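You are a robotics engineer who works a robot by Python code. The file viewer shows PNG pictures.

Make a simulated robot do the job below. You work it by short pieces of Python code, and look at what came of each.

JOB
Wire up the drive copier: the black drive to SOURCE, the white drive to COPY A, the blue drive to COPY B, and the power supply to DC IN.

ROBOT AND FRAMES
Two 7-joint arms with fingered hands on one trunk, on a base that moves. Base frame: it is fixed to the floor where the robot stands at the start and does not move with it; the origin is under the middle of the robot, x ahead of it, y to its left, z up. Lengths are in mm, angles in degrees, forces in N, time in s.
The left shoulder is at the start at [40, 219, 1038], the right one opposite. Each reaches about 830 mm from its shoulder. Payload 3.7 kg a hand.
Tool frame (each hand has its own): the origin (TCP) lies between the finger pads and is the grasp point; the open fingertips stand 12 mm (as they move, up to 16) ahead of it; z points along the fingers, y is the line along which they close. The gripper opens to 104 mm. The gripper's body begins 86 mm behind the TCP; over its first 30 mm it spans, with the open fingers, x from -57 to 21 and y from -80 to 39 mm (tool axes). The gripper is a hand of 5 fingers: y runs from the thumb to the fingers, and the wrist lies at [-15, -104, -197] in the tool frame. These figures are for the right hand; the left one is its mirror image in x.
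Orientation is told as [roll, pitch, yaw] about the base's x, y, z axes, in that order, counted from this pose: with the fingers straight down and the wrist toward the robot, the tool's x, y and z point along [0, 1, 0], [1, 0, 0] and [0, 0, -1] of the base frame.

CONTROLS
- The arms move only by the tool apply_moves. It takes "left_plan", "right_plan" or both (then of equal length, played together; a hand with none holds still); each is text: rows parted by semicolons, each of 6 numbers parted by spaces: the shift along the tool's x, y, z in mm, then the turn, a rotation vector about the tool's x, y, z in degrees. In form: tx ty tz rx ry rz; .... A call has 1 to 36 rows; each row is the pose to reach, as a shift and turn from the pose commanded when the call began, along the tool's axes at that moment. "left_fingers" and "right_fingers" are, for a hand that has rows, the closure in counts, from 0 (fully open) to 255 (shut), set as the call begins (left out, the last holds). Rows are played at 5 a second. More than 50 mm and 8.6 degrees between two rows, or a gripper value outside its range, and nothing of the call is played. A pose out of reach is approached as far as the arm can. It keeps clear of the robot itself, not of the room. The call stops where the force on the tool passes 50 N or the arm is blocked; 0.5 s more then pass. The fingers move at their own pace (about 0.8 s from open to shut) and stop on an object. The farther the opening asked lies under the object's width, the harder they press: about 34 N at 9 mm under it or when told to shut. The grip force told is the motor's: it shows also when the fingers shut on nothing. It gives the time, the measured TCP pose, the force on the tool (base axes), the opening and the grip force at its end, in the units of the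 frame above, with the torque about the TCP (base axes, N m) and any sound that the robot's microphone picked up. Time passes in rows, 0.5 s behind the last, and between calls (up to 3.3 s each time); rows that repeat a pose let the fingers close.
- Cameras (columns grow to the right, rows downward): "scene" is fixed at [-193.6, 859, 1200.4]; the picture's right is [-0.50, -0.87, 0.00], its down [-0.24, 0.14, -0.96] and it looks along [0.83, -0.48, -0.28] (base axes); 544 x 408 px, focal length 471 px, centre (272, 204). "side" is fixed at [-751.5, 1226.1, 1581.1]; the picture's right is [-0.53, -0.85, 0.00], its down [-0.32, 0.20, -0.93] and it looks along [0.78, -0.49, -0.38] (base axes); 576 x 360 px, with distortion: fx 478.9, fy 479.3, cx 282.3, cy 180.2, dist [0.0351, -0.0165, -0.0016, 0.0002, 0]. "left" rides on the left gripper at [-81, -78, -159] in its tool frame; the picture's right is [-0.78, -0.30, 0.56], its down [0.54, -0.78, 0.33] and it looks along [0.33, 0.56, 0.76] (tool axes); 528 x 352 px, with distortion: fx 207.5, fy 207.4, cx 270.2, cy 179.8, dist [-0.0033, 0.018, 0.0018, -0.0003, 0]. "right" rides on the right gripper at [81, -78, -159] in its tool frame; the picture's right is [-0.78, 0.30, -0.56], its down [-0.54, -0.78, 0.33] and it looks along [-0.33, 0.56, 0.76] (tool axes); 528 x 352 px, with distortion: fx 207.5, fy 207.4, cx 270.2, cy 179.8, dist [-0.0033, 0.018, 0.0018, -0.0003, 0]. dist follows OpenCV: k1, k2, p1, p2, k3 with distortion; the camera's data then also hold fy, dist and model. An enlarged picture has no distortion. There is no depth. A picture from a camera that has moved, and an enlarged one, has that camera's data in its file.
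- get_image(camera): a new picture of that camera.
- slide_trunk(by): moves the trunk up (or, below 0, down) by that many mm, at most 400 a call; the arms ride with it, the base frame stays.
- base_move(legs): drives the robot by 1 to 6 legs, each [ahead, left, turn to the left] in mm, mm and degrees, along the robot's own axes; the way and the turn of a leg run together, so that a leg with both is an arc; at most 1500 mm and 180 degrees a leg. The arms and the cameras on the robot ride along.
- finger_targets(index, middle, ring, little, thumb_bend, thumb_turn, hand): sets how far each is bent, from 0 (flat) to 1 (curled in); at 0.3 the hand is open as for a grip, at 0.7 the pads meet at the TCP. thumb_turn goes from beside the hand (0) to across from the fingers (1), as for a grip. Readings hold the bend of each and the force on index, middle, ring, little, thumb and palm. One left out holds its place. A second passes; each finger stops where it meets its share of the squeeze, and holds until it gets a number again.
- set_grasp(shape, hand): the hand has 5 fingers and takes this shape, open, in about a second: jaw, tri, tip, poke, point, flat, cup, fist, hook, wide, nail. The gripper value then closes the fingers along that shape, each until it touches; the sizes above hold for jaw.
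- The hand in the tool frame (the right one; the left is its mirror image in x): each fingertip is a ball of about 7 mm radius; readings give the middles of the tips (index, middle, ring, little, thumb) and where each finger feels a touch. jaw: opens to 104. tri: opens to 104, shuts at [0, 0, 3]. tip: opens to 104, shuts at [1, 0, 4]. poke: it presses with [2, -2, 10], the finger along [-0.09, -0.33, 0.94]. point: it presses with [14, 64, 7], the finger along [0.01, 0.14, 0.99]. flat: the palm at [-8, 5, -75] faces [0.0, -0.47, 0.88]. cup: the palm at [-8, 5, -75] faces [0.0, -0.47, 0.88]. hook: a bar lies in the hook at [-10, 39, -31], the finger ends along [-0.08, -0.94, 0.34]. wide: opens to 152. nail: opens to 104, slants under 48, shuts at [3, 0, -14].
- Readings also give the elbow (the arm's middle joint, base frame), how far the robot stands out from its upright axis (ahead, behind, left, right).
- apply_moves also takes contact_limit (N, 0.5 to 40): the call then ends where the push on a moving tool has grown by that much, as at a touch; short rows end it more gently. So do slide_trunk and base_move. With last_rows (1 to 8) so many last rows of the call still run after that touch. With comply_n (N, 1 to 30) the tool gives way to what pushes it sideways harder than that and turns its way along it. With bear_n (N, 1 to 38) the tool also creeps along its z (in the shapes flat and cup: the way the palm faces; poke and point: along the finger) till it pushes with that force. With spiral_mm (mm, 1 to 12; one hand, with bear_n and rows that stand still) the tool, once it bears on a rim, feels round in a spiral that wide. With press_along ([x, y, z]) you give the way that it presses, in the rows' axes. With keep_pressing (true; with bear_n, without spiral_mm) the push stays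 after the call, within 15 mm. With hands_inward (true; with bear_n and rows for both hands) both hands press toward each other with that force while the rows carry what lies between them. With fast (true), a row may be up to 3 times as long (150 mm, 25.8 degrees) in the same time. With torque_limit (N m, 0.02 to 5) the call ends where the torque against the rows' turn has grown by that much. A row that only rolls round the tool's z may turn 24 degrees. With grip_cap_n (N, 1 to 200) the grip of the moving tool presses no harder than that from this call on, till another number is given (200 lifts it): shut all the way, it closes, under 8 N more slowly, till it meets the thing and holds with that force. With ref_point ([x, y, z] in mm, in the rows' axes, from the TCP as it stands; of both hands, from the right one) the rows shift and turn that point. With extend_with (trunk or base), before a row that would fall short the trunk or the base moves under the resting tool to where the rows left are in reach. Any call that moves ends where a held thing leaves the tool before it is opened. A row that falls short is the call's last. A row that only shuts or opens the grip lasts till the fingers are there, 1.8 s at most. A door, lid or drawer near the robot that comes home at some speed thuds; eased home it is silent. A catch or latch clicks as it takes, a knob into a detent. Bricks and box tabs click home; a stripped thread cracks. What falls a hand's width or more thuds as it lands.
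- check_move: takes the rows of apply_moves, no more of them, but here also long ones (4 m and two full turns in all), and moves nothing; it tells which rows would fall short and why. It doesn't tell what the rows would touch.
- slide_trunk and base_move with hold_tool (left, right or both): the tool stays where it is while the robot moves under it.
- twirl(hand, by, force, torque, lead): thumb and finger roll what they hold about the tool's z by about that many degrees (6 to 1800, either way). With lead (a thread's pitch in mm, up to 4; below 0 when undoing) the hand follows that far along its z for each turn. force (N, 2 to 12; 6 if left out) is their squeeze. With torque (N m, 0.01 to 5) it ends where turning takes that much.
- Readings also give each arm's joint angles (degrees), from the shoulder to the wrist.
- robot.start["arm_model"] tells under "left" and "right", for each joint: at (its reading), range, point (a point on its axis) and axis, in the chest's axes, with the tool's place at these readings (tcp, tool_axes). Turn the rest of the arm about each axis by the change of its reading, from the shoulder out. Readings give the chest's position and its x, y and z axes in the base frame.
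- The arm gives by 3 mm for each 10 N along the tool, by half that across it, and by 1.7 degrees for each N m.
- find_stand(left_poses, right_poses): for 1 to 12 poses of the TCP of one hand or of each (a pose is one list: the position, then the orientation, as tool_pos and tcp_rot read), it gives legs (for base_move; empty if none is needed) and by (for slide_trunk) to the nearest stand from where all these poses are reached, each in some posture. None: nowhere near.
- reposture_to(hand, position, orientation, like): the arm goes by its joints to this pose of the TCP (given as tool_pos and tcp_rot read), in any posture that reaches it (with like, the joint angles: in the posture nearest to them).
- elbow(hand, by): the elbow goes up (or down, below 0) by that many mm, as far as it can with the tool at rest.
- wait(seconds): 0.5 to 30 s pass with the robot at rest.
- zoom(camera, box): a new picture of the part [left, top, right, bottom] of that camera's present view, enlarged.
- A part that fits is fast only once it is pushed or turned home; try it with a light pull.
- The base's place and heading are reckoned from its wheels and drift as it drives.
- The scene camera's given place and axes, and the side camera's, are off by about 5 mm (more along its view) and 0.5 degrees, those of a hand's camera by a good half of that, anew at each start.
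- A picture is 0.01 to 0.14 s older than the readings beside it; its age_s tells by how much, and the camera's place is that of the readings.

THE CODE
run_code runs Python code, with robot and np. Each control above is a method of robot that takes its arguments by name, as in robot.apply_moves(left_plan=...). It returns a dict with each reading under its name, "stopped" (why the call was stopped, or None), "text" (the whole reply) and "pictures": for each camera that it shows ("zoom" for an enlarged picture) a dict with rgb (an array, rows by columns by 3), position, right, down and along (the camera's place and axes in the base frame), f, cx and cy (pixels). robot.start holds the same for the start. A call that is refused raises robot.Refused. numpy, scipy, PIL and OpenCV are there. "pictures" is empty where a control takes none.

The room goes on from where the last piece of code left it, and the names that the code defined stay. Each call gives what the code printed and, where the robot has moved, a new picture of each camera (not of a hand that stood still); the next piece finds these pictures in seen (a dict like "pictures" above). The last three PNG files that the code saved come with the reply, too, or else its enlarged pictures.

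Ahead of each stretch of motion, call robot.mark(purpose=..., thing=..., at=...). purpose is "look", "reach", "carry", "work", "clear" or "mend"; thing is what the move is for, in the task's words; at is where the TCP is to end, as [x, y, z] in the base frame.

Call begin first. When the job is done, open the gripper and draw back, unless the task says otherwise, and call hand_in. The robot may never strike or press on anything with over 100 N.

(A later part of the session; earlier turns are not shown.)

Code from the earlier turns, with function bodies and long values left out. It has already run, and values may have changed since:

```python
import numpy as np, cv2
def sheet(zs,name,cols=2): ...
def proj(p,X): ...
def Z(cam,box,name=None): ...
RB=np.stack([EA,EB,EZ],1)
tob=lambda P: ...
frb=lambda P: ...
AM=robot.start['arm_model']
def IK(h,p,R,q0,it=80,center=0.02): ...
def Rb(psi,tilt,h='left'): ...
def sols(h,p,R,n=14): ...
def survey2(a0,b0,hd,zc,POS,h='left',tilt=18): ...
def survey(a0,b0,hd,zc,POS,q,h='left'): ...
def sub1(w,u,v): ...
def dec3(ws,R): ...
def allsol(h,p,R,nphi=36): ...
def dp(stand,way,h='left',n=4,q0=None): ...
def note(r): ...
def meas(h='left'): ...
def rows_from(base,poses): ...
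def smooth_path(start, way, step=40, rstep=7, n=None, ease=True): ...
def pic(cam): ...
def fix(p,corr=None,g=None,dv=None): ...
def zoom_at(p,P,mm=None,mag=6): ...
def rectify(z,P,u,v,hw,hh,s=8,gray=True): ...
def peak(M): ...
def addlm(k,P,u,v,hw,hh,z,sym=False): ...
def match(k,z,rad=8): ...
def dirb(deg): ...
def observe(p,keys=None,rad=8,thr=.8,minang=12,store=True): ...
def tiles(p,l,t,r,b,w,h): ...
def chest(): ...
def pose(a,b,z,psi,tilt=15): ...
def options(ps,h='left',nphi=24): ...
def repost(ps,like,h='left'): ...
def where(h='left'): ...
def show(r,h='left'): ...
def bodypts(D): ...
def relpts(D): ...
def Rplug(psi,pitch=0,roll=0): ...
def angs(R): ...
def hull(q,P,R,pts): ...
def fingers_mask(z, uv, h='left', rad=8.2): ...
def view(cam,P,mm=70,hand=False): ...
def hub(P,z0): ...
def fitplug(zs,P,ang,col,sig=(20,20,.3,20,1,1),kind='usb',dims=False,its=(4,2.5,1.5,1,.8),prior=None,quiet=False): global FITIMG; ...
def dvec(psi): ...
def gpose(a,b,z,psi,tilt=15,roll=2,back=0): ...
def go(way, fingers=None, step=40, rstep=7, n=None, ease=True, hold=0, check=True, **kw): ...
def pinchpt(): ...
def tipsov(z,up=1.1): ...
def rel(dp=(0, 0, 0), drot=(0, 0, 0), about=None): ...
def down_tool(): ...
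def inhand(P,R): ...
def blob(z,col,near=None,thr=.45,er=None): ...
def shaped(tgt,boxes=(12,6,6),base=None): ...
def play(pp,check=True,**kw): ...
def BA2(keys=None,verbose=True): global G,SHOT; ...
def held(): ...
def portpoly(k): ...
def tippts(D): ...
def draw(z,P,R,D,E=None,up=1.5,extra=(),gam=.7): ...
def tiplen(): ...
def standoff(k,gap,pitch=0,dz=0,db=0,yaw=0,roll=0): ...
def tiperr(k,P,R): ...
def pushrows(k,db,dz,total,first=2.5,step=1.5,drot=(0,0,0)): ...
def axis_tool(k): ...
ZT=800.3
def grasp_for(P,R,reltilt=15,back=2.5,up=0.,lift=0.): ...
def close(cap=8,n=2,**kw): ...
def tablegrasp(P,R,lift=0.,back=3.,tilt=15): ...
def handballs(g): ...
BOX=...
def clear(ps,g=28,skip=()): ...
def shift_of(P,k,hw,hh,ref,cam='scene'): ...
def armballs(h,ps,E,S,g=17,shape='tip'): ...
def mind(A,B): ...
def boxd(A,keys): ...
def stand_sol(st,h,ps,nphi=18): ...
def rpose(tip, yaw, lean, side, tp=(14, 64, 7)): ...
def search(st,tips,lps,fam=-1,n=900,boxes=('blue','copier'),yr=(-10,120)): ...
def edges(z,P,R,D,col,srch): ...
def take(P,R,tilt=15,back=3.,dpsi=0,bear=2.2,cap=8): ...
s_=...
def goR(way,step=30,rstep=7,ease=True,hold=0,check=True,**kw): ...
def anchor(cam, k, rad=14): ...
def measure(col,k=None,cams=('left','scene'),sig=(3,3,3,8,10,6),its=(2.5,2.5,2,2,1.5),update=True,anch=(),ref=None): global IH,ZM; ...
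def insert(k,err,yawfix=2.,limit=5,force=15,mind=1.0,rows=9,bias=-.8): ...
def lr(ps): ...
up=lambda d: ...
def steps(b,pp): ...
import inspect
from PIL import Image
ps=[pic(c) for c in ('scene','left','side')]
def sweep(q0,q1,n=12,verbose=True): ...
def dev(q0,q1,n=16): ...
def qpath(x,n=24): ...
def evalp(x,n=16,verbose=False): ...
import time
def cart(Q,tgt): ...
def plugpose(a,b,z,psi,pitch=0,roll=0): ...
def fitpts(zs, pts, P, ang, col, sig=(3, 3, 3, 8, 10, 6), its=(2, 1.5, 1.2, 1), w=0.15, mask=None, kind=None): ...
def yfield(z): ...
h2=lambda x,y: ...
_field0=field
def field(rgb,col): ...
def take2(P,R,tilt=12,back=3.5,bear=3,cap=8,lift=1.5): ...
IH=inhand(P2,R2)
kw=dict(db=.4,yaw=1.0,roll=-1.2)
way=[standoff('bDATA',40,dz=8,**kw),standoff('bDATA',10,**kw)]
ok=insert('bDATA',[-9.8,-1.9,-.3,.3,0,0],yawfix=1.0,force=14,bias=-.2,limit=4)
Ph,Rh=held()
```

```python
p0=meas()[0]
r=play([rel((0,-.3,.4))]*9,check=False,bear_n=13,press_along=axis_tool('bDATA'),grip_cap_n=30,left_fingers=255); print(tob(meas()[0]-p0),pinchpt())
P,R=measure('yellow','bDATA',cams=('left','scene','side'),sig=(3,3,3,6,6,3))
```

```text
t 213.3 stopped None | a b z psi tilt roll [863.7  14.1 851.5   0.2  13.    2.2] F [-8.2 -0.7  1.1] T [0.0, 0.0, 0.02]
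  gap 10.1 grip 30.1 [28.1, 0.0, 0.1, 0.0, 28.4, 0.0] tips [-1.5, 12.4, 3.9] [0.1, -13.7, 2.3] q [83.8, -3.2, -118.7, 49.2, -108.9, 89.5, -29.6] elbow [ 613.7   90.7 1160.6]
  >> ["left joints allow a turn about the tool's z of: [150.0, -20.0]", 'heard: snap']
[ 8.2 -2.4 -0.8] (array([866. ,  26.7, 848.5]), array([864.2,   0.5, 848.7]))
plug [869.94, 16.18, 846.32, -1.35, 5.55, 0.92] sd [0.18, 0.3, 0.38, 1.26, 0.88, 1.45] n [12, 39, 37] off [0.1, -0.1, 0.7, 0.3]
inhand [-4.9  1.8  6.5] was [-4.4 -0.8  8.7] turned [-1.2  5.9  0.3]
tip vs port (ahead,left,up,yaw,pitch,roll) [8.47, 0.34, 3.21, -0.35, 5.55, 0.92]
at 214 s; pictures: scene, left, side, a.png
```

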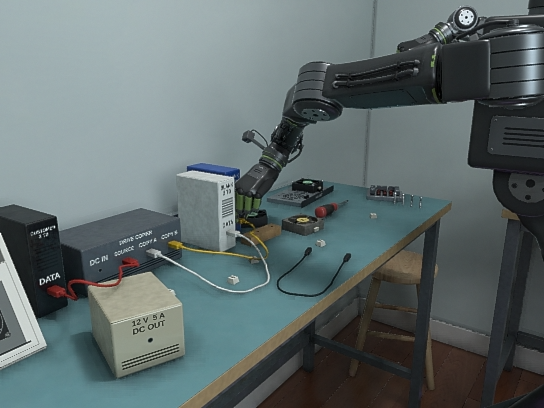

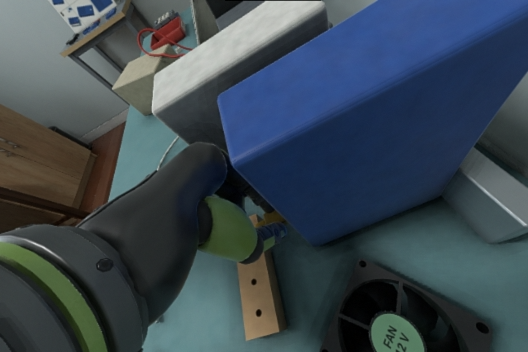

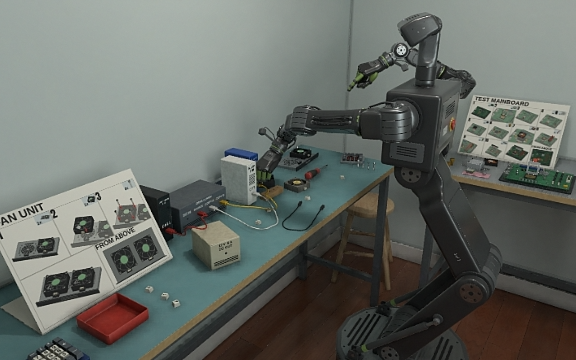

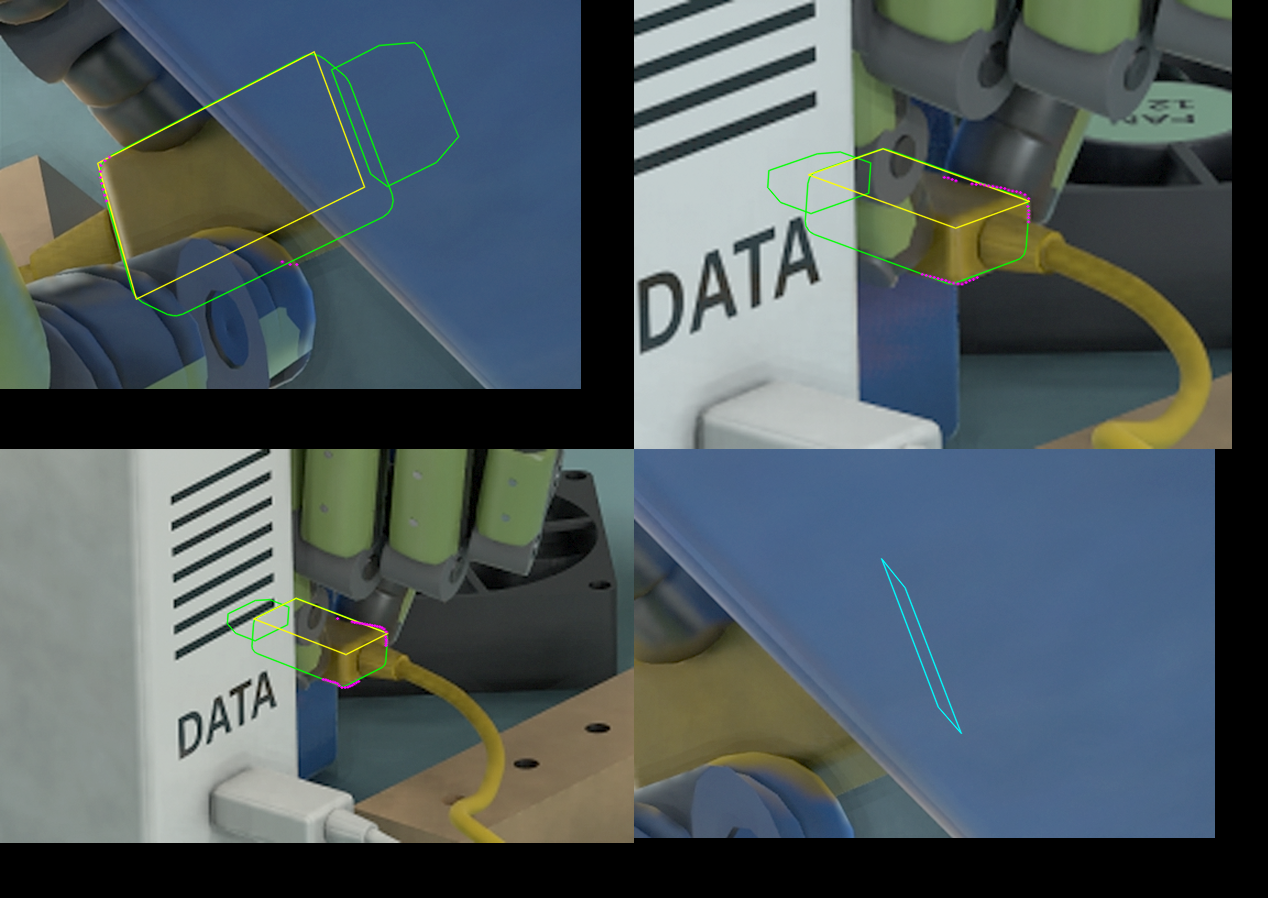

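```python
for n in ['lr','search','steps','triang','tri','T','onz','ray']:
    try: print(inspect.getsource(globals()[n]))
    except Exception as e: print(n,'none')
K0={'K1':(681,0,-75),'K2':(592,-18,-76)}
sheet([view(c,frb([v[0],v[1]+8,806]),80) for c in('scene','side') for v in K0.values()],'a.png')
```

```text
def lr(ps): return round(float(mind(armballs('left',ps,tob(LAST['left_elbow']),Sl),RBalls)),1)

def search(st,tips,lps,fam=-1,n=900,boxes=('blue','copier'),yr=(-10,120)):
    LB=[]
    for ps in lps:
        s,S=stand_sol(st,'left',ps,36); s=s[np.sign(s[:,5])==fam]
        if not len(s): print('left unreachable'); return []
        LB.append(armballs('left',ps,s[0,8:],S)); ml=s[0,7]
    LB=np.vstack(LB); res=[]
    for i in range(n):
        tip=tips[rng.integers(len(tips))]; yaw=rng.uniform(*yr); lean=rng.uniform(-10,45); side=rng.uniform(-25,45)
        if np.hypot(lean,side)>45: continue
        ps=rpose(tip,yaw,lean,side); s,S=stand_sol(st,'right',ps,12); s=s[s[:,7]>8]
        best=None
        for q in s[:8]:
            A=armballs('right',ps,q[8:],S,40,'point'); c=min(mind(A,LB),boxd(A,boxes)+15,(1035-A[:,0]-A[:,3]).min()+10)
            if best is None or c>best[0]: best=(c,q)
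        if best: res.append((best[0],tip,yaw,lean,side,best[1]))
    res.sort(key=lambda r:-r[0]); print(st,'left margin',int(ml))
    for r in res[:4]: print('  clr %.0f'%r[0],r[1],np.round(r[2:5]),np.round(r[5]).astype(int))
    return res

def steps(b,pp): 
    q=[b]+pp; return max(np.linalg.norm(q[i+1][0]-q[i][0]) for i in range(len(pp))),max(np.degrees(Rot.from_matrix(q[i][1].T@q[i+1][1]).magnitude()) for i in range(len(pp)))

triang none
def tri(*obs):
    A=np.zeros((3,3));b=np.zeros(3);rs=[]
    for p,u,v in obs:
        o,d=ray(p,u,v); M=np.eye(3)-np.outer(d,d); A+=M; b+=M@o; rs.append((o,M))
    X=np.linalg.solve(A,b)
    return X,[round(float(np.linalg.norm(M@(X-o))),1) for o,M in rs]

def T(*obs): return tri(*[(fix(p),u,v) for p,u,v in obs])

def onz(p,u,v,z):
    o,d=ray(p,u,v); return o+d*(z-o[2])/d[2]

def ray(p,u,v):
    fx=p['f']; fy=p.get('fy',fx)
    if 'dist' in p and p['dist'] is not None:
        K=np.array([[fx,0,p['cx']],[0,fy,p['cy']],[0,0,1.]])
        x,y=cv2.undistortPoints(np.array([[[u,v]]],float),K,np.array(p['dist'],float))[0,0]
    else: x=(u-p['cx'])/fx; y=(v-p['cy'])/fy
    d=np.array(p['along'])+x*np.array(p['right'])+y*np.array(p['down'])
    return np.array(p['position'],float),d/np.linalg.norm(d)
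at 214 s; pictures: a.png
```

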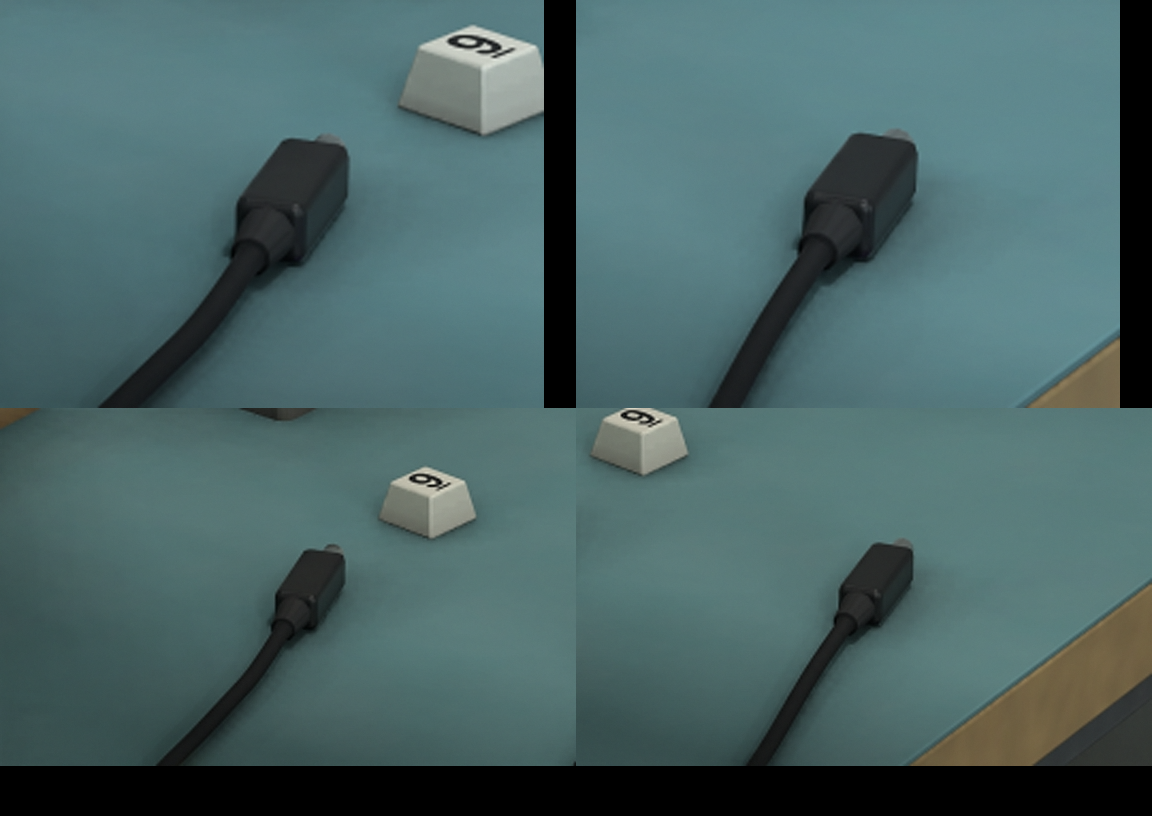

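```python
def marg(st,h,ps):
    s,S=stand_sol(st,h,ps,24); ok=(s[:,10]>930)|(s[:,8]<470); s=s[ok]; o=[]
    for sg in(-1,1):
        t=s[np.sign(s[:,5])==sg]; o.append(int(t[0,7]) if len(t) else -1)
    return o
tg={'K1':(681,3,812,-75,12),'K2':(592,-15,812,-76,12),'K2m':(590,140,812,-90,12),'out':(618,501,851,-22,12),'outS':(598,509,851,-22,12),'in':(870,390,851,-1,12)}
for st in [(270,-110,2.5,1200),(270,0,2.5,1200),(270,150,2.5,1200),(270,290,2.5,1200),(270,400,2.5,1200),(270,500,2.5,1200),(270,290,-15,1200),(230,400,-15,1200),(270,290,2.5,1100),(270,400,2.5,1100)]:
    print(st,'L',{k:marg(st,'left',pose(*v)) for k,v in tg.items()})
for st in [(270,-110,2.5,1200),(270,150,2.5,1200),(270,400,2.5,1200),(270,550,2.5,1200),(270,700,2.5,1200)]:
    print(st,'R',{k:marg(st,'right',(frb(v[:3]),RB@Rb(v[3],v[4],'right'))) for k,v in tg.items()})
print(AM['right']['rg'])
```

```text
(270, -110, 2.5, 1200) L {'K1': [24, 5], 'K2': [11, 1], 'K2m': [11, 11], 'out': [43, 21], 'outS': [42, 21], 'in': [41, 40]}
(270, 0, 2.5, 1200) L {'K1': [31, 17], 'K2': [21, 14], 'K2m': [9, -1], 'out': [25, 12], 'outS': [23, 10], 'in': [34, 34]}
(270, 150, 2.5, 1200) L {'K1': [16, 13], 'K2': [12, 8], 'K2m': [19, 6], 'out': [11, 11], 'outS': [8, 7], 'in': [27, 29]}
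(270, 290, 2.5, 1200) L {'K1': [-1, -1], 'K2': [-1, -1], 'K2m': [20, 12], 'out': [2, 12], 'outS': [1, 9], 'in': [18, 18]}
(270, 400, 2.5, 1200) L {'K1': [-1, -1], 'K2': [-1, -1], 'K2m': [0, -1], 'out': [5, 17], 'outS': [10, 16], 'in': [-1, -1]}
(270, 500, 2.5, 1200) L {'K1': [-1, -1], 'K2': [-1, -1], 'K2m': [-1, -1], 'out': [2, 14], 'outS': [6, 14], 'in': [-1, -1]}
(270, 290, -15, 1200) L {'K1': [6, 6], 'K2': [0, 0], 'K2m': [24, 18], 'out': [1, 1], 'outS': [-1, -1], 'in': [13, 22]}
(230, 400, -15, 1200) L {'K1': [-1, -1], 'K2': [-1, -1], 'K2m': [16, 12], 'out': [7, 14], 'outS': [12, 13], 'in': [19, 19]}
(270, 290, 2.5, 1100) L {'K1': [-1, -1], 'K2': [-1, -1], 'K2m': [16, 16], 'out': [3, 4], 'outS': [0, 0], 'in': [18, 18]}
(270, 400, 2.5, 1100) L {'K1': [-1, -1], 'K2': [-1, -1], 'K2m': [-1, -1], 'out': [0, 16], 'outS': [4, 11], 'in': [-1, -1]}
(270, -110, 2.5, 1200) R {'K1': [-1, -1], 'K2': [5, 5], 'K2m': [-1, -1], 'out': [-1, -1], 'outS': [-1, -1], 'in': [-1, -1]}
(270, 150, 2.5, 1200) R {'K1': [20, 20], 'K2': [23, 23], 'K2m': [25, 25], 'out': [-1, -1], 'outS': [-1, -1], 'in': [-1, -1]}
(270, 400, 2.5, 1200) R {'K1': [13, 20], 'K2': [18, 18], 'K2m': [25, 25], 'out': [-1, -1], 'outS': [-1, -1], 'in': [2, 2]}
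(270, 550, 2.5, 1200) R {'K1': [25, 25], 'K2': [25, 25], 'K2m': [17, 17], 'out': [20, 20], 'outS': [18, 18], 'in': [20, 26]}
(270, 700, 2.5, 1200) R {'K1': [-1, -1], 'K2': [38, 38], 'K2m': [26, 26], 'out': [16, 16], 'outS': [14, 14], 'in': [25, 27]}
[[ -66.  170.]
 [ -23.  147.]
 [-147.  147.]
 [   2.  144.]
 [-164.  164.]
 [-115.  115.]
 [-172.  172.]]
at 214 s; pictures: none, as the robot has not moved
```

```python
wayK=[(800,15,900,-5,12),(720,5,880,-45,12),(681,3,812,-75,12),(640,100,880,-60,12),(600,350,880,-30,12),(598,509,851,-22,12),(620,500,851,-22,12),(590,400,900,-40,12),(590,140,812,-90,12),(650,250,950,-40,12),(800,385,950,-1,12),(870,390,851,-1,12)]
for st in [(270,50,2.5,1200),(270,120,2.5,1200),(270,180,2.5,1200),(230,120,2.5,1200),(230,180,2.5,1200),(230,150,15,1200),(230,150,-10,1200)]:
    res=dp(st,wayK,n=3)
    print(st,{k:round(v[0],1) for k,v in res.items()})
    if st==(230,120,2.5,1200):
        for k in res: print(k); print(np.round(res[k][1]).astype(int))
```

```text
(270, 50, 2.5, 1200) {}
(270, 120, 2.5, 1200) {}
(270, 180, 2.5, 1200) {}
(230, 120, 2.5, 1200) {}
(230, 180, 2.5, 1200) {}
(230, 150, 15, 1200) {}
(230, 150, -10, 1200) {}
at 214 s; pictures: none, as the robot has not moved
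```

```python
for st in [(270,-110,2.5,1200),(250,30,2.5,1200),(230,130,2.5,1200)]:
    print(st)
    for w in wayK:
        s,S=stand_sol(st,'left',pose(*w),36); s=s[(s[:,10]>930)|(s[:,8]<470)]
        o=[]
        for sg in(-1,1):
            t=s[np.sign(s[:,5])==sg]; o.append(np.round(t[0]).astype(int).tolist() if len(t) else None)
        print('  ',w[:4],o)
```

```text
(270, -110, 2.5, 1200)
   (800, 15, 900, -5) [[87, 12, -107, 81, 64, -102, 158, 13, 612, 167, 1179], [98, 6, -124, 81, -101, 89, -17, 23, 615, 140, 1236]]
   (720, 5, 880, -45) [[90, 24, -117, 115, 46, -88, 148, 24, 592, 236, 1194], [90, 24, -117, 115, -134, 88, -32, 27, 592, 236, 1194]]
   (681, 3, 812, -75) [[68, 39, -108, 120, 18, -74, 117, 24, 529, 304, 1099], [93, 25, -138, 120, -158, 65, -36, 6, 588, 245, 1200]]
   (640, 100, 880, -60) [[79, 57, -112, 138, 23, -83, 126, 6, 474, 372, 1158], [79, 57, -112, 138, -157, 83, -54, 6, 474, 372, 1158]]
   (600, 350, 880, -30) [[-37, 66, 20, 129, 26, -76, 95, 15, 228, 398, 1091], [40, 95, -73, 129, -153, 63, -58, 11, 284, 426, 1213]]
   (598, 509, 851, -22) [[63, 97, -98, 102, 37, -43, 109, 42, 267, 425, 1208], [91, 12, 122, 102, 143, 51, 107, 21, 604, 202, 1194]]
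   (620, 500, 851, -22) [[-13, 100, -29, 100, 36, -39, 121, 44, 314, 424, 1240], [34, 94, -69, 100, -143, 44, -69, 21, 290, 426, 1210]]
   (590, 400, 900, -40) [[-45, 58, 39, 123, 38, -66, 67, 21, 188, 379, 1078], [-45, 58, 39, 123, -142, 66, -113, 21, 188, 379, 1078]]
   (590, 140, 812, -90) [[-12, 66, -26, 132, 21, -49, 62, 12, 278, 394, 1063], [-23, 31, 2, 132, -150, 66, -159, 12, 208, 272, 944]]
   (650, 250, 950, -40) [[68, 82, -82, 136, 39, -82, 111, 8, 347, 422, 1181], [68, 82, -82, 136, -141, 82, -69, 8, 347, 422, 1181]]
   (800, 385, 950, -1) [[92, 58, -104, 85, 54, -85, 122, 30, 472, 376, 1202], [92, 58, -104, 85, -126, 85, -58, 30, 472, 376, 1202]]
   (870, 390, 851, -1) [[77, 41, -100, 52, 53, -70, 117, 45, 538, 311, 1142], [77, 41, -100, 52, -127, 70, -63, 37, 538, 311, 1142]]
(250, 30, 2.5, 1200)
   (800, 15, 900, -5) [[80, -15, -99, 47, 58, -105, 149, 8, 580, 158, 1147], [80, -15, -99, 47, -122, 105, -31, 8, 580, 158, 1147]]
   (720, 5, 880, -45) [[88, -1, -113, 93, 55, -90, 148, 22, 598, 240, 1185], [88, -1, -113, 93, -125, 90, -32, 22, 598, 240, 1185]]
   (681, 3, 812, -75) [[73, 11, -110, 103, 28, -79, 125, 34, 577, 306, 1101], [86, 4, -125, 103, -144, 71, -40, 20, 596, 270, 1168]]
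   (640, 100, 880, -60) [[95, 18, -124, 126, 42, -86, 152, 18, 583, 344, 1215], [95, 18, -124, 126, -138, 86, -28, 18, 583, 344, 1215]]
   (600, 350, 880, -30) [[61, 70, -92, 138, 26, -94, 135, 6, 377, 545, 1140], [61, 70, -92, 138, -154, 94, -45, 6, 377, 545, 1140]]
   (598, 509, 851, -22) [[-23, 64, 5, 122, 22, -79, 101, 22, 233, 534, 1069], [-47, 98, 7, 122, -152, 63, -45, 12, 316, 564, 1221]]
   (620, 500, 851, -22) [[-12, 67, -6, 119, 22, -80, 103, 25, 261, 538, 1072], [-51, 119, 2, 119, -150, 55, -25, 14, 400, 532, 1282]]
   (590, 400, 900, -40) [[-12, 79, -12, 139, 26, -80, 108, 5, 272, 559, 1132], [-12, 79, -12, 139, -154, 80, -72, 5, 272, 559, 1132]]
   (590, 140, 812, -90) [[62, 47, -109, 131, 9, -69, 107, 13, 472, 476, 1088], None]
   (650, 250, 950, -40) [[105, 46, -121, 135, 50, -90, 146, 9, 499, 474, 1250], [105, 46, -121, 135, -130, 90, -34, 9, 499, 474, 1250]]
   (800, 385, 950, -1) [[100, 40, -117, 88, 64, -89, 141, 26, 523, 451, 1236], [100, 40, -117, 88, -116, 89, -39, 26, 523, 451, 1236]]
   (870, 390, 851, -1) [[83, 27, -112, 56, 60, -77, 132, 35, 563, 387, 1159], [83, 27, -112, 56, -120, 77, -48, 35, 563, 387, 1159]]
(230, 130, 2.5, 1200)
   (800, 15, 900, -5) [None, None]
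   (720, 5, 880, -45) [[66, -16, -87, 68, 29, -102, 126, 7, 540, 256, 1081], [66, -16, -87, 68, -151, 102, -54, 7, 540, 256, 1081]]
   (681, 3, 812, -75) [[57, -4, -92, 83, 19, -84, 108, 19, 526, 319, 1030], [70, -6, -106, 83, -149, 79, -60, 15, 555, 310, 1087]]
   (640, 100, 880, -60) [[85, 4, -111, 109, 45, -92, 144, 23, 576, 367, 1169], [93, 1, -118, 109, -129, 86, -30, 24, 578, 350, 1206]]
   (600, 350, 880, -30) [[87, 42, -118, 133, 41, -100, 160, 11, 496, 560, 1177], [87, 42, -118, 133, -139, 100, -20, 11, 496, 560, 1177]]
   (598, 509, 851, -22) [[27, 70, -55, 128, 22, -91, 126, 16, 312, 645, 1098], [82, 72, -117, 128, -151, 83, -38, 13, 361, 649, 1175]]
   (620, 500, 851, -22) [[38, 68, -65, 124, 24, -91, 127, 20, 339, 640, 1100], [84, 67, -118, 124, -148, 83, -37, 16, 385, 640, 1177]]
   (590, 400, 900, -40) [[83, 62, -112, 140, 31, -92, 137, 4, 409, 628, 1173], [83, 62, -112, 140, -149, 92, -43, 4, 409, 628, 1173]]
   (590, 140, 812, -90) [[77, 20, -121, 121, 19, -74, 125, 23, 550, 455, 1123], [91, 10, -136, 121, -158, 68, -37, 6, 573, 403, 1190]]
   (650, 250, 950, -40) [[100, 25, -113, 125, 58, -96, 154, 18, 547, 479, 1246], [108, 21, -122, 125, -118, 88, -22, 19, 546, 460, 1287]]
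   (800, 385, 950, -1) [[101, 24, -119, 81, 73, -91, 148, 24, 549, 474, 1247], [101, 24, -119, 81, -107, 91, -32, 24, 549, 474, 1247]]
   (870, 390, 851, -1) [[82, 12, -113, 45, 64, -81, 134, 34, 569, 408, 1150], [82, 12, -113, 45, -116, 81, -46, 34, 569, 408, 1150]]
at 214 s; pictures: none, as the robot has not moved
```

```python
zs1=Z('scene',[40,235,190,347]); zs1['ep']=1
zs2=view('side',frb([780,430,860]),300)
sheet([{'rgb':cv2.resize(z['rgb'],None,fx=2,fy=2,interpolation=cv2.INTER_CUBIC)} for z in (zs1,zs2)],'a.png',1)
def redpts(p):
    m=_field0(p['rgb'],'red')>.35; v,u=np.nonzero(m); return u,v
# space carving of the red lead with scene, side and the earlier left picture
from scipy.ndimage import distance_transform_edt as edt
pl=ps[1]
G3=np.stack(np.meshgrid(np.arange(640,900,2.),np.arange(300,560,2.),np.arange(800,930,2.),indexing='ij'),-1).reshape(-1,3); W3=G3@RB.T
def carve(p,tol):
    q=fix(p); d=edt(~(_field0(p['rgb'],'red')>.3)); uv=np.vstack([proj(q,W3[i:i+200000]) for i in range(0,len(W3),200000)]); H,Wd=d.shape
    ok=(uv[:,0]>0)&(uv[:,0]<Wd-1)&(uv[:,1]>0)&(uv[:,1]<H-1); out=np.zeros(len(uv),bool); out[ok]=d[uv[ok,1].round().astype(int),uv[ok,0].round().astype(int)]<=tol; return out
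k=carve(zs1,0)&carve(pl,.5); RED=G3[k]; print(len(RED))
import matplotlib; matplotlib.use('Agg'); import matplotlib.pyplot as plt
fig,ax=plt.subplots(figsize=(9,8)); s_=ax.scatter(RED[:,1],RED[:,0],c=RED[:,2],s=6,cmap='jet'); plt.colorbar(s_); ax.invert_xaxis(); ax.set_aspect('equal'); ax.grid()
for kk in('psu','copier','black'):
    a,b,yaw,ha,hb,top=BOX[kk]; C=np.array([[a,b,0]+sx*ha*dvec(yaw)+sy*hb*dvec(yaw+90) for sx,sy in((1,1),(1,-1),(-1,-1),(-1,1),(1,1))]); ax.plot(C[:,1],C[:,0],'k')
ax.plot([376,327],[834,781],'ks'); ax.set_ylim(580,920); plt.savefig('b.png')
```

```text
11152
Traceback (most recent call last):
  File "code130", line 15, in <module>
    import matplotlib; matplotlib.use('Agg'); import matplotlib.pyplot as plt
    ^^^^^^^^^^^^^^^^^
ModuleNotFoundError: No module named 'matplotlib'
at 214 s; pictures: a.png
```

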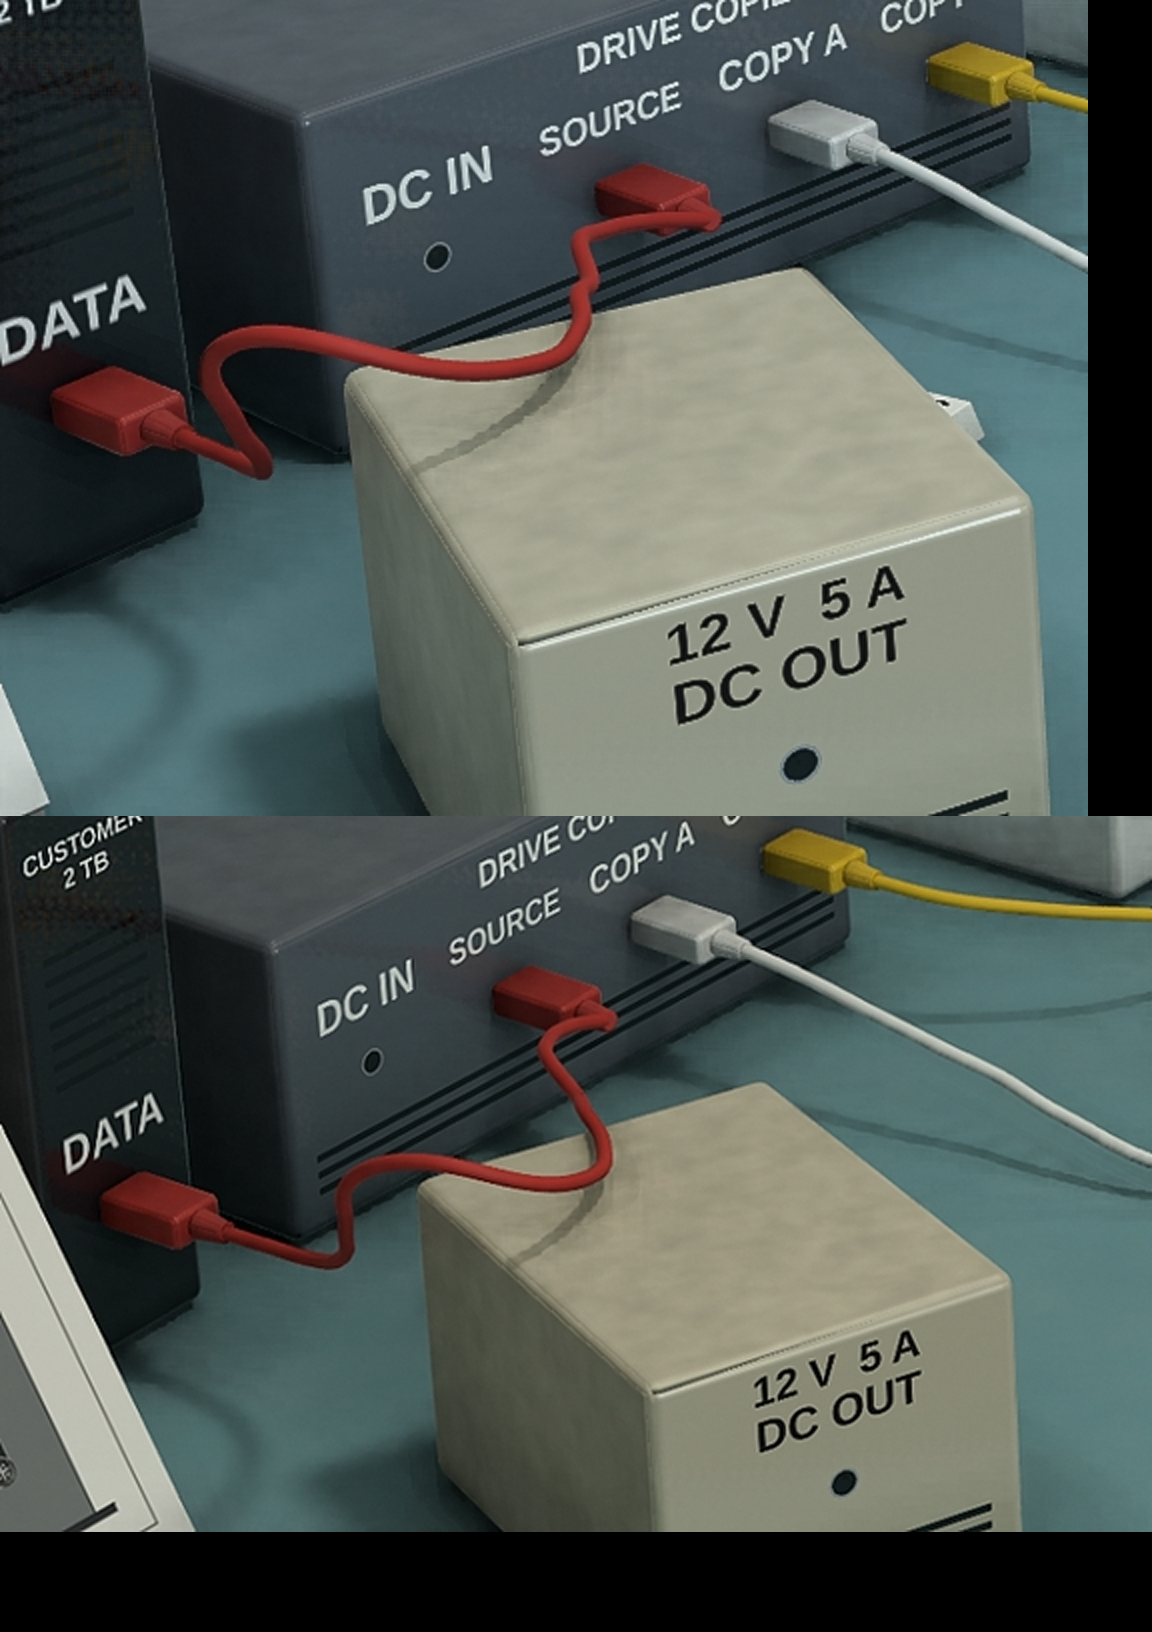

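```python
k2=k&carve(zs2,1.5); RED=G3[k2]; print(len(RED))
def plan_img(pts=(),extra=()):
    s=2.4; im=np.full((int(400*s),int(400*s),3),255,np.uint8); X=lambda a,b:(int((620-b)*s),int((940-a)*s))
    for a in range(550,950,50): cv2.line(im,X(a,620),X(a,220),(220,220,220),1); cv2.putText(im,str(a),X(a,620),0,.45,(0,0,0))
    for b in range(250,620,50): cv2.line(im,X(940,b),X(540,b),(220,220,220),1); cv2.putText(im,str(b),X(932,b),0,.45,(0,0,0))
    for kk in('psu','copier','black'):
        a,b,yaw,ha,hb,top=BOX[kk]; C=[np.array([a,b,0])+sx*ha*dvec(yaw)+sy*hb*dvec(yaw+90) for sx,sy in((1,1),(1,-1),(-1,-1),(-1,1))]; cv2.polylines(im,[np.array([X(c_[0],c_[1]) for c_ in C])],True,(0,0,0),1)
    for a,b in((834,376),(781,327)): cv2.rectangle(im,X(a+9,b+9),X(a-9,b-9),(0,0,0),1)
    for p in pts[np.argsort(pts[:,2])]:
        col=cv2.applyColorMap(np.array([[np.clip((p[2]-820)*255/100,0,255)]],np.uint8),cv2.COLORMAP_JET)[0,0][::-1]; cv2.circle(im,X(p[0],p[1]),2,tuple(int(v) for v in col),-1)
    return im
Image.fromarray(plan_img(RED)).save('a.png')
for b in range(330,560,10):
    m=np.abs(RED[:,1]-b)<1.1
    if m.any(): print(b,sorted(set((int(a//6*6),int(z//6*6)) for a,_,z in RED[m]))[::3][:12])
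```

```text
6278
330 [(858, 840), (864, 834), (864, 852), (870, 846), (876, 840), (882, 834), (882, 852), (888, 846)]
340 [(846, 846), (852, 840), (858, 840), (858, 858), (864, 852), (870, 846), (876, 834), (876, 852), (882, 846), (888, 840)]
350 [(840, 852), (846, 846), (852, 846)]
360 [(834, 864), (840, 858), (846, 852), (894, 798)]
370 [(822, 876), (828, 876), (834, 870), (882, 804), (894, 804)]
380 [(816, 876), (822, 876), (828, 870)]
390 [(804, 888), (816, 870), (822, 864), (828, 858), (846, 822)]
400 [(792, 894), (804, 876), (810, 870), (816, 864), (840, 828)]
410 [(774, 894), (780, 900), (792, 888), (804, 870), (828, 834), (834, 840)]
420 [(768, 900), (786, 882), (822, 840)]
430 [(756, 906), (774, 876), (780, 882), (810, 852)]
440 [(762, 876), (762, 894), (774, 864), (786, 864)]
450 [(744, 888), (750, 888), (762, 870)]
460 [(732, 894), (738, 894), (744, 888), (756, 876)]
470 [(726, 894), (732, 894), (744, 888), (804, 876)]
480 [(714, 900), (720, 900), (732, 888), (792, 876), (852, 840), (858, 846), (864, 840), (870, 834), (870, 852), (876, 846), (882, 840), (888, 834)]
490 [(714, 900), (726, 894), (810, 852), (858, 840), (864, 846), (870, 846), (876, 846), (882, 846), (888, 846), (894, 846)]
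500 [(714, 900), (720, 906), (774, 894), (798, 858)]
510 [(720, 906), (780, 870), (786, 870)]
520 [(720, 912), (774, 876)]
530 [(732, 918), (744, 912)]
550 [(738, 900)]
at 214 s; pictures: a.png
```

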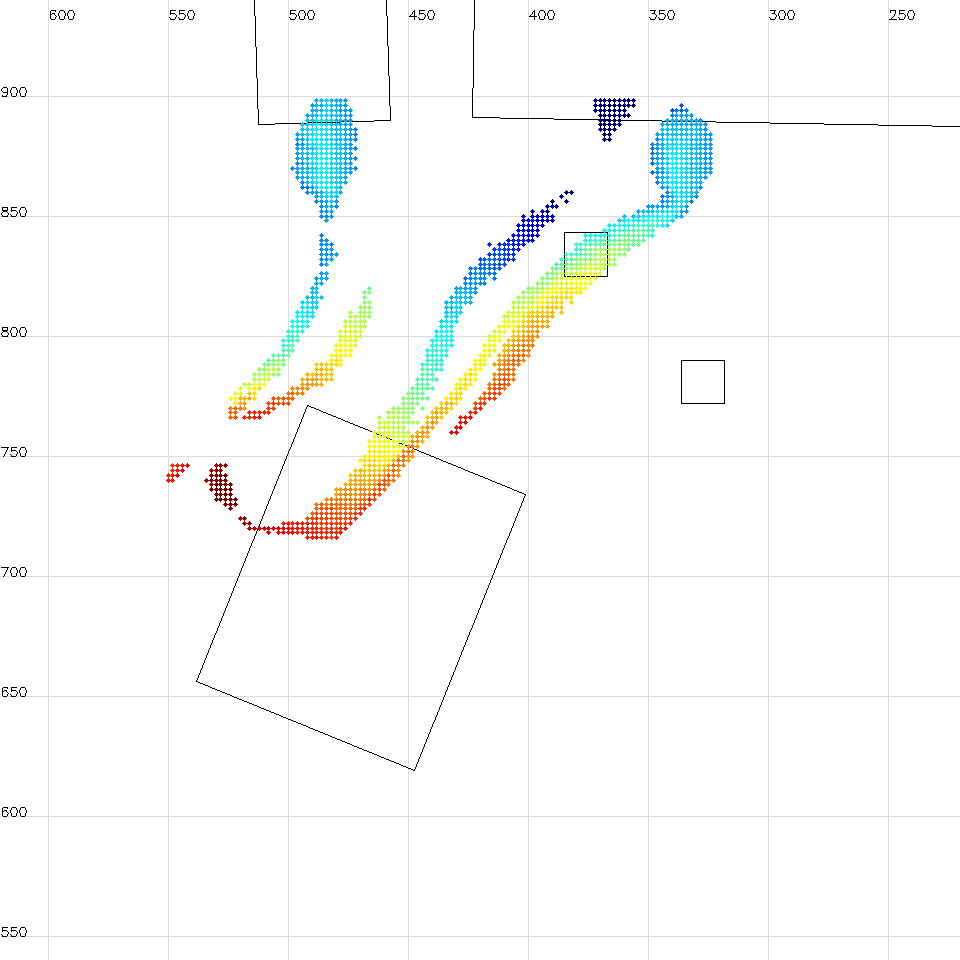

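```python
BOX['poster']=(900,800,0,100,245,1130)
tips=[(722,425,896),(710,432,896),(700,440,896),(722,440,896),(695,455,896)]
RES={}
t0=time.time()
for fam in (1,-1):
  for st in [(250,130,2.5,1200),(250,220,2.5,1200),(250,300,2.5,1200),(250,380,2.5,1200)]:
    lps=[pose(598,509,851,-22,12),pose(620,500,851,-22,12)]
    RES[(fam,st)]=search(st,tips,lps,fam=fam,n=220,boxes=('white','blue','copier','black','poster'),yr=(-20,140))
print(time.time()-t0)
```

```text
(250, 130, 2.5, 1200) left margin 13
  clr 90 (722, 425, 896) [74.  5. 37.] [  51    5  -77   68  -76   16  130   28  550  -85 1005]
  clr 89 (710, 432, 896) [88.  7. 40.] [  64    1 -101   57    6   22   56   24  584  -64 1060]
  clr 84 (722, 425, 896) [109.  25.  36.] [  70    1  -99   58  -22   22   55   24  595  -62 1086]
  clr 81 (710, 432, 896) [69.  2. 37.] [  51    5  -80   72   88  -12  -27   28  550  -87 1004]
(250, 220, 2.5, 1200) left margin 14
  clr 90 (722, 425, 896) [81. -1. 31.] [  69   18 -100   75  -25   19   98   41  590  -65 1088]
  clr 90 (722, 425, 896) [86.  6. 34.] [  68   18 -100   75  -14   18   77   41  587  -66 1083]
  clr 83 (722, 425, 896) [137.  14.  29.] [  74   -2  -88   40  133  -62 -122   21  602   45 1114]
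  clr 82 (700, 440, 896) [97.  6. 42.] [  64   13  -98   64   -4   33   55   36  582  -39 1060]
(250, 300, 2.5, 1200) left margin 17
  clr 91 (722, 425, 896) [94. -9. 15.] [  73   19  -90   66  -51   52  115   42  595    7 1108]
  clr 90 (722, 440, 896) [106.  -9.  -4.] [  78    0  -87   42  116  -76  -65   23  609  112 1134]
  clr 88 (722, 425, 896) [133.   3.  30.] [  56  -14    3   35   49 -102 -121    9  562  167 1043]
  clr 86 (710, 432, 896) [119.  -4.  21.] [  71    8  -86   45  -45   70   81   31  600   68 1099]
(250, 380, 2.5, 1200) left margin 17
  clr 102 (722, 425, 896) [56. -8. 43.] [ 18  26 -28  93  93 -51 -36  49 410  36 929]
  clr 95 (722, 425, 896) [49. -9. 40.] [  36   43  -61   99  103  -25  -21   45  460  -37 1010]
  clr 95 (722, 425, 896) [46. -8. 42.] [  36   44  -63  101  101  -20  -18   43  457  -41 1011]
  clr 92 (722, 440, 896) [128.  -6.  12.] [  81    3 -110   29  -27   85   68   26  612  174 1143]
(250, 130, 2.5, 1200) left margin 16
  clr 93 (722, 440, 896) [59. -8. 40.] [  52    3  -79   68   89  -14  -13   26  550  -75 1005]
  clr 88 (722, 425, 896) [83.  4. 32.] [  69    3 -101   62  -22   15   91   26  594  -72 1081]
  clr 80 (722, 425, 896) [38.  4. 42.] [  52    6  -90   84  -13  -27  102   29  550  -89 1004]
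  clr 73 (722, 425, 896) [85. -5. -1.] [  79  -14  -93   43  107  -53  -33    9  593   19 1143]
(250, 220, 2.5, 1200) left margin 14
  clr 89 (722, 425, 896) [43.  4. 45.] [  48   22  -87   94  -22  -17  104   45  530  -88 1000]
  clr 85 (710, 432, 896) [74. 14. 42.] [ 46  20 -78  82 -32   9  78  43 524 -79 990]
  clr 83 (722, 440, 896) [97. -8. -2.] [  79   -6  -90   43  114  -64  -52   17  604   67 1138]
  clr 79 (700, 440, 896) [ 71. -10.  34.] [  70   17 -104   80  -16   12  106   40  590  -63 1088]
(250, 300, 2.5, 1200) left margin 6
  clr 89 (722, 425, 896) [ 92. -10.  12.] [  74   20  -91   68  -55   52  122   43  597    6 1115]
  clr 88 (722, 425, 896) [68. 13. 39.] [ 42  33 -73  92 -54  11 104  52 495 -67 998]
  clr 87 (710, 432, 896) [53. -1. 44.] [  43   34  -77   96  102   -6  -27   48  496  -70 1001]
  clr 86 (722, 425, 896) [125.   4.  19.] [  73    9  -86   48  130  -68 -104   32  604   63 1111]
(250, 380, 2.5, 1200) left margin 4
  clr 96 (722, 440, 896) [69. -7. 39.] [ 38  36 -58  85 -58  40 120  52 480  -3 996]
  clr 93 (722, 425, 896) [80. 14. 41.] [ 34  38 -57  87 -45  34  83  57 463 -15 992]
  clr 93 (722, 425, 896) [119.  -7.   7.] [  85   12 -113   45  -28   74   80   34  614  129 1165]
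  clr 92 (722, 440, 896) [121.  -6.   7.] [  74   11  -83   44  -57   82   88   33  605  135 1117]
65.76939511299133
at 214 s; pictures: none, as the robot has not moved
```

```python
def bestB(st,w,sg=1):
    s,S=stand_sol(st,'left',pose(*w),48); s=s[((s[:,10]>930)|(s[:,8]<470))&(np.sign(s[:,5])==sg)&(s[:,2]<0)&(s[:,0]>0)]
    return np.round(s[0,:8]).astype(int).tolist() if len(s) else None
for tl in (0,6,12,20):
    print('tilt',tl,'K1',bestB((270,-110,2.5,1200),(681,3,812,-75,tl)),'K2',bestB((270,-110,2.5,1200),(592,-15,812,-76,tl)))
for st in [(270,150,2.5,1200),(230,150,2.5,1200),(230,220,2.5,1200),(190,200,2.5,1200),(230,200,-12,1200),(230,200,15,1200),(230,200,2.5,1230),(230,200,2.5,1150)]:
    for tl in (6,12):
        print(st,tl,[ (lambda q:(q[7],q[4]) if q else None)(bestB(st,(*w,tl))) for w in [(681,3,812,-75),(590,400,880,-35),(598,509,851,-22),(620,500,851,-22),(590,150,812,-90),(590,150,812,-100),(700,300,950,-30),(870,390,851,-1)]])
```

```text
tilt 0 K1 [87, 24, -127, 116, -147, 77, -53, 17] K2 [83, 18, -130, 129, -151, 91, -41, 13]
tilt 6 K1 [90, 25, -133, 118, -152, 70, -45, 12] K2 [90, 15, -140, 131, -155, 83, -28, 7]
tilt 12 K1 [93, 25, -138, 120, -158, 65, -36, 6] K2 [91, 16, -144, 133, -163, 80, -21, 1]
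tilt 20 K1 None K2 None
(270, 150, 2.5, 1200) 6 [(11, -151), (2, -143), (11, -151), (14, -148), (12, -152), (8, -156), (22, -109), (29, -109)]
(270, 150, 2.5, 1200) 12 [(14, -150), None, (9, -154), (12, -150), (6, -158), None, (22, -115), (29, -117)]
(230, 150, 2.5, 1200) 6 [(11, -149), (10, -140), (18, -144), (22, -142), (14, -150), (9, -155), (24, -108), (27, -127)]
(230, 150, 2.5, 1200) 12 [(14, -148), (7, -148), (15, -149), (18, -146), (8, -156), (2, -162), (24, -117), (32, -117)]
(230, 220, 2.5, 1200) 6 [None, (13, -129), (17, -139), (21, -133), (19, -144), (17, -147), (24, -104), None]
(230, 220, 2.5, 1200) 12 [(1, -160), (10, -136), (14, -150), (18, -144), (15, -149), (11, -153), (26, -109), (22, -138)]
(190, 200, 2.5, 1200) 6 [None, (19, -129), (25, -136), (25, -134), (20, -144), (17, -147), (27, -105), None]
(190, 200, 2.5, 1200) 12 [(3, -160), (16, -139), (21, -143), (23, -141), (15, -149), (11, -153), (26, -109), None]
(230, 200, -12, 1200) 6 [(17, -142), (2, -138), (7, -154), (11, -147), (16, -148), (11, -153), (22, -105), (27, -104)]
(230, 200, -12, 1200) 12 [(19, -142), None, (5, -158), (8, -155), (10, -154), (5, -159), (22, -111), (28, -113)]
(230, 200, 15, 1200) 6 [None, (21, -129), (24, -137), (25, -135), (16, -148), (15, -148), (22, -107), None]
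(230, 200, 15, 1200) 12 [None, (17, -136), (22, -140), (23, -138), (14, -150), (12, -152), (25, -112), None]
(230, 200, 2.5, 1230) 6 [(0, -162), (15, -135), (20, -144), (22, -142), (14, -147), (11, -152), (25, -107), None]
(230, 200, 2.5, 1230) 12 [(4, -159), (12, -147), (15, -149), (18, -146), (10, -154), (5, -159), (24, -117), (23, -140)]
(230, 200, 2.5, 1150) 6 [(2, -151), (8, -121), (12, -135), (16, -130), (24, -140), (21, -143), (25, -98), (23, -114)]
(230, 200, 2.5, 1150) 12 [(6, -154), (4, -128), (9, -142), (13, -140), (19, -145), (15, -149), (27, -103), (27, -111)]
at 214 s; pictures: none, as the robot has not moved
```

```python
out=[]
W_=[(610,400,890,-40,6),(598,509,851,-22,6),(622,499,851,-22,6),(605,140,812,-92,10),(875,390,851,-1,10)]
t0=time.time()
for a0 in (220,245,270):
  for b0 in (150,190,230):
    for hd in (2.5,12):
      for zc in (1200,1165):
        q=[bestB((a0,b0,hd,zc),w) for w in W_]
        if any(v is None for v in q): continue
        out.append((min(v[7] for v in q),q[-1][3],a0,b0,hd,zc,[v[7] for v in q]))
out.sort(reverse=True)
for o in out[:16]: print(o)
print(time.time()-t0)
```

```text
(14, 20, 220, 190, 2.5, 1200, [14, 19, 23, 15, 18])
(14, 18, 220, 230, 2.5, 1165, [14, 15, 20, 21, 14])
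(13, 25, 245, 150, 12, 1165, [13, 19, 23, 17, 15])
(12, 35, 245, 230, 2.5, 1200, [12, 14, 19, 17, 22])
(12, 34, 270, 190, 12, 1200, [12, 16, 21, 14, 16])
(12, 30, 220, 190, 2.5, 1165, [12, 15, 20, 19, 23])
(11, 39, 270, 150, 12, 1200, [11, 17, 21, 11, 22])
(11, 36, 220, 150, 2.5, 1165, [11, 16, 21, 15, 29])
(11, 33, 270, 230, 12, 1165, [12, 13, 18, 16, 11])
(11, 29, 220, 150, 2.5, 1200, [13, 20, 23, 11, 27])
(10, 42, 245, 190, 2.5, 1200, [10, 14, 18, 14, 27])
(10, 41, 245, 230, 2.5, 1165, [10, 11, 15, 20, 23])
(9, 40, 270, 190, 12, 1165, [9, 13, 17, 17, 18])
(8, 50, 270, 230, 2.5, 1200, [8, 10, 14, 16, 26])
(8, 46, 245, 150, 2.5, 1200, [8, 15, 19, 10, 31])
(8, 45, 270, 150, 12, 1165, [8, 14, 18, 15, 24])
11.081550598144531
at 214 s; pictures: none, as the robot has not moved
```

```python
KIND='dc'; KP={}
for nm,v in K0.items():
    P=frb([v[0],v[1],ZT+5.5]); zs=[view('scene',P,70),view('side',P,70)]; zs[1]['sg']=1
    KP[nm]=fitplug(zs,P,[v[2],0,0],'black',sig=(20,20,.1,20,.5,.5),kind='dc',its=(5,4,2.5,1.5,1,.8))[:2]
Pk,Rk=KP['K1']; Rr=Rplug(angs(Rk)[0])
way=[rel((-6,0,20)),pose(800,9,893,-2,12),pose(735,5,885,-35,9),tablegrasp(Pk,Rr,lift=32,tilt=5,back=3)]
print([clear(w,25) for w in way]); pp=smooth_path(meas(),way,step=28); print(robot.check_move(left_plan=rows_from(meas(),pp))['text'])
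robot.mark(purpose='clear',thing='the yellow plug in the blue drive',at=[float(v) for v in frb([850,13,875])])
r=play([rel((-2,0,0)),rel((-4,0,0)),rel((-6,0,0)),rel((-8,0,2))],left_fingers=200,check=False)
robot.mark(purpose='reach',thing='the power lead\'s plug for the power supply',at=[float(v) for v in tablegrasp(Pk,Rr,tilt=5,back=3)[0]])
way[0]=rel((-6,0,20))
r=go(way,step=28,hold=1)
zs=[view('left',Pk,70,True),view('scene',Pk,70,True),view('side',Pk,70,True)]; zs[2]['sg']=1
Pk,Rk,D=fitplug(zs,Pk,[angs(Rk)[0],0,0],'black',sig=(20,20,1,20,1,.5),kind='dc',dims=True,its=(4,3,2.5,1.5,1,.8)); sheet(FITIMG,'a.png'); print(pinchpt())
```

```text
plug [678.56, 6.02, 805.7, -74.31, -1.07, 0.06] sd [0.2, 0.4, 0.1, 0.42, 0.44, 0.48] n [114, 110] off [0.2, 0.2]
plug [590.83, -11.23, 805.8, -76.53, 0.25, 0.21] sd [0.18, 0.4, 0.1, 0.36, 0.44, 0.48] n [108, 108] off [0.5, -0.0]
[{'index-white': 11.8, 'curled-white': 12.9}, {}, {}, {}]
every row is in reach
left fingertips at the last pose, as now bent (base frame): [[632.0, 291.0, 840.0], [610.0, 294.0, 901.0], [598.0, 305.0, 907.0], [589.0, 314.0, 910.0], [612.0, 275.0, 841.0]]
t 214.8 stopped None | a b z psi tilt roll [858.8  14.5 853.6   0.6  13.4   1.6] F [-0.4  0.2 -0.4] T [-0.05, -0.01, -0.02]
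  gap 24.5 grip 0.1 [0.0, 0.0, 0.1, 0.0, 0.0, 0.1] tips [-0.7, 18.0, 3.2] [-0.1, -20.7, 2.5] q [83.0, -0.9, -114.8, 53.0, -112.7, 91.9, -27.7] elbow [ 612.9  103.8 1154.3]
  >> ["left joints allow a turn about the tool's z of: [150.0, -30.0]"]
t 218.4 stopped None | a b z psi tilt roll [678.5  11.4 844.2 -74.4   4.7   0.4] F [ 0.3  0.3 -0.3] T [0.01, 0.02, 0.0]
  gap 23.5 grip 0.0 [0.0, 0.1, 0.0, 0.0, 0.0, 0.1] tips [-0.7, 18.0, 3.2] [-0.4, -19.2, 3.4] q [93.7, 26.3, -130.8, 122.3, -147.9, 73.1, -47.5] elbow [ 585.8  253.1 1210.2]
  >> ["left joints allow a turn about the tool's z of: [80.0, -280.0]"]
plug [679.22, 4.32, 805.54, -74.21, 0.15, -0.04, 27.5, 10.6, 9.6, 1.85] sd [0.29, 0.3, 0.69, 0.6, 0.65, 0.49] n [53, 89, 92] off [-0.1, -0.1, 0.1, 0.1]
(array([696.1,  15.4, 841.2]), array([660.2,   5.6, 840.7]))
at 218 s; pictures: scene, left, side, a.png
```

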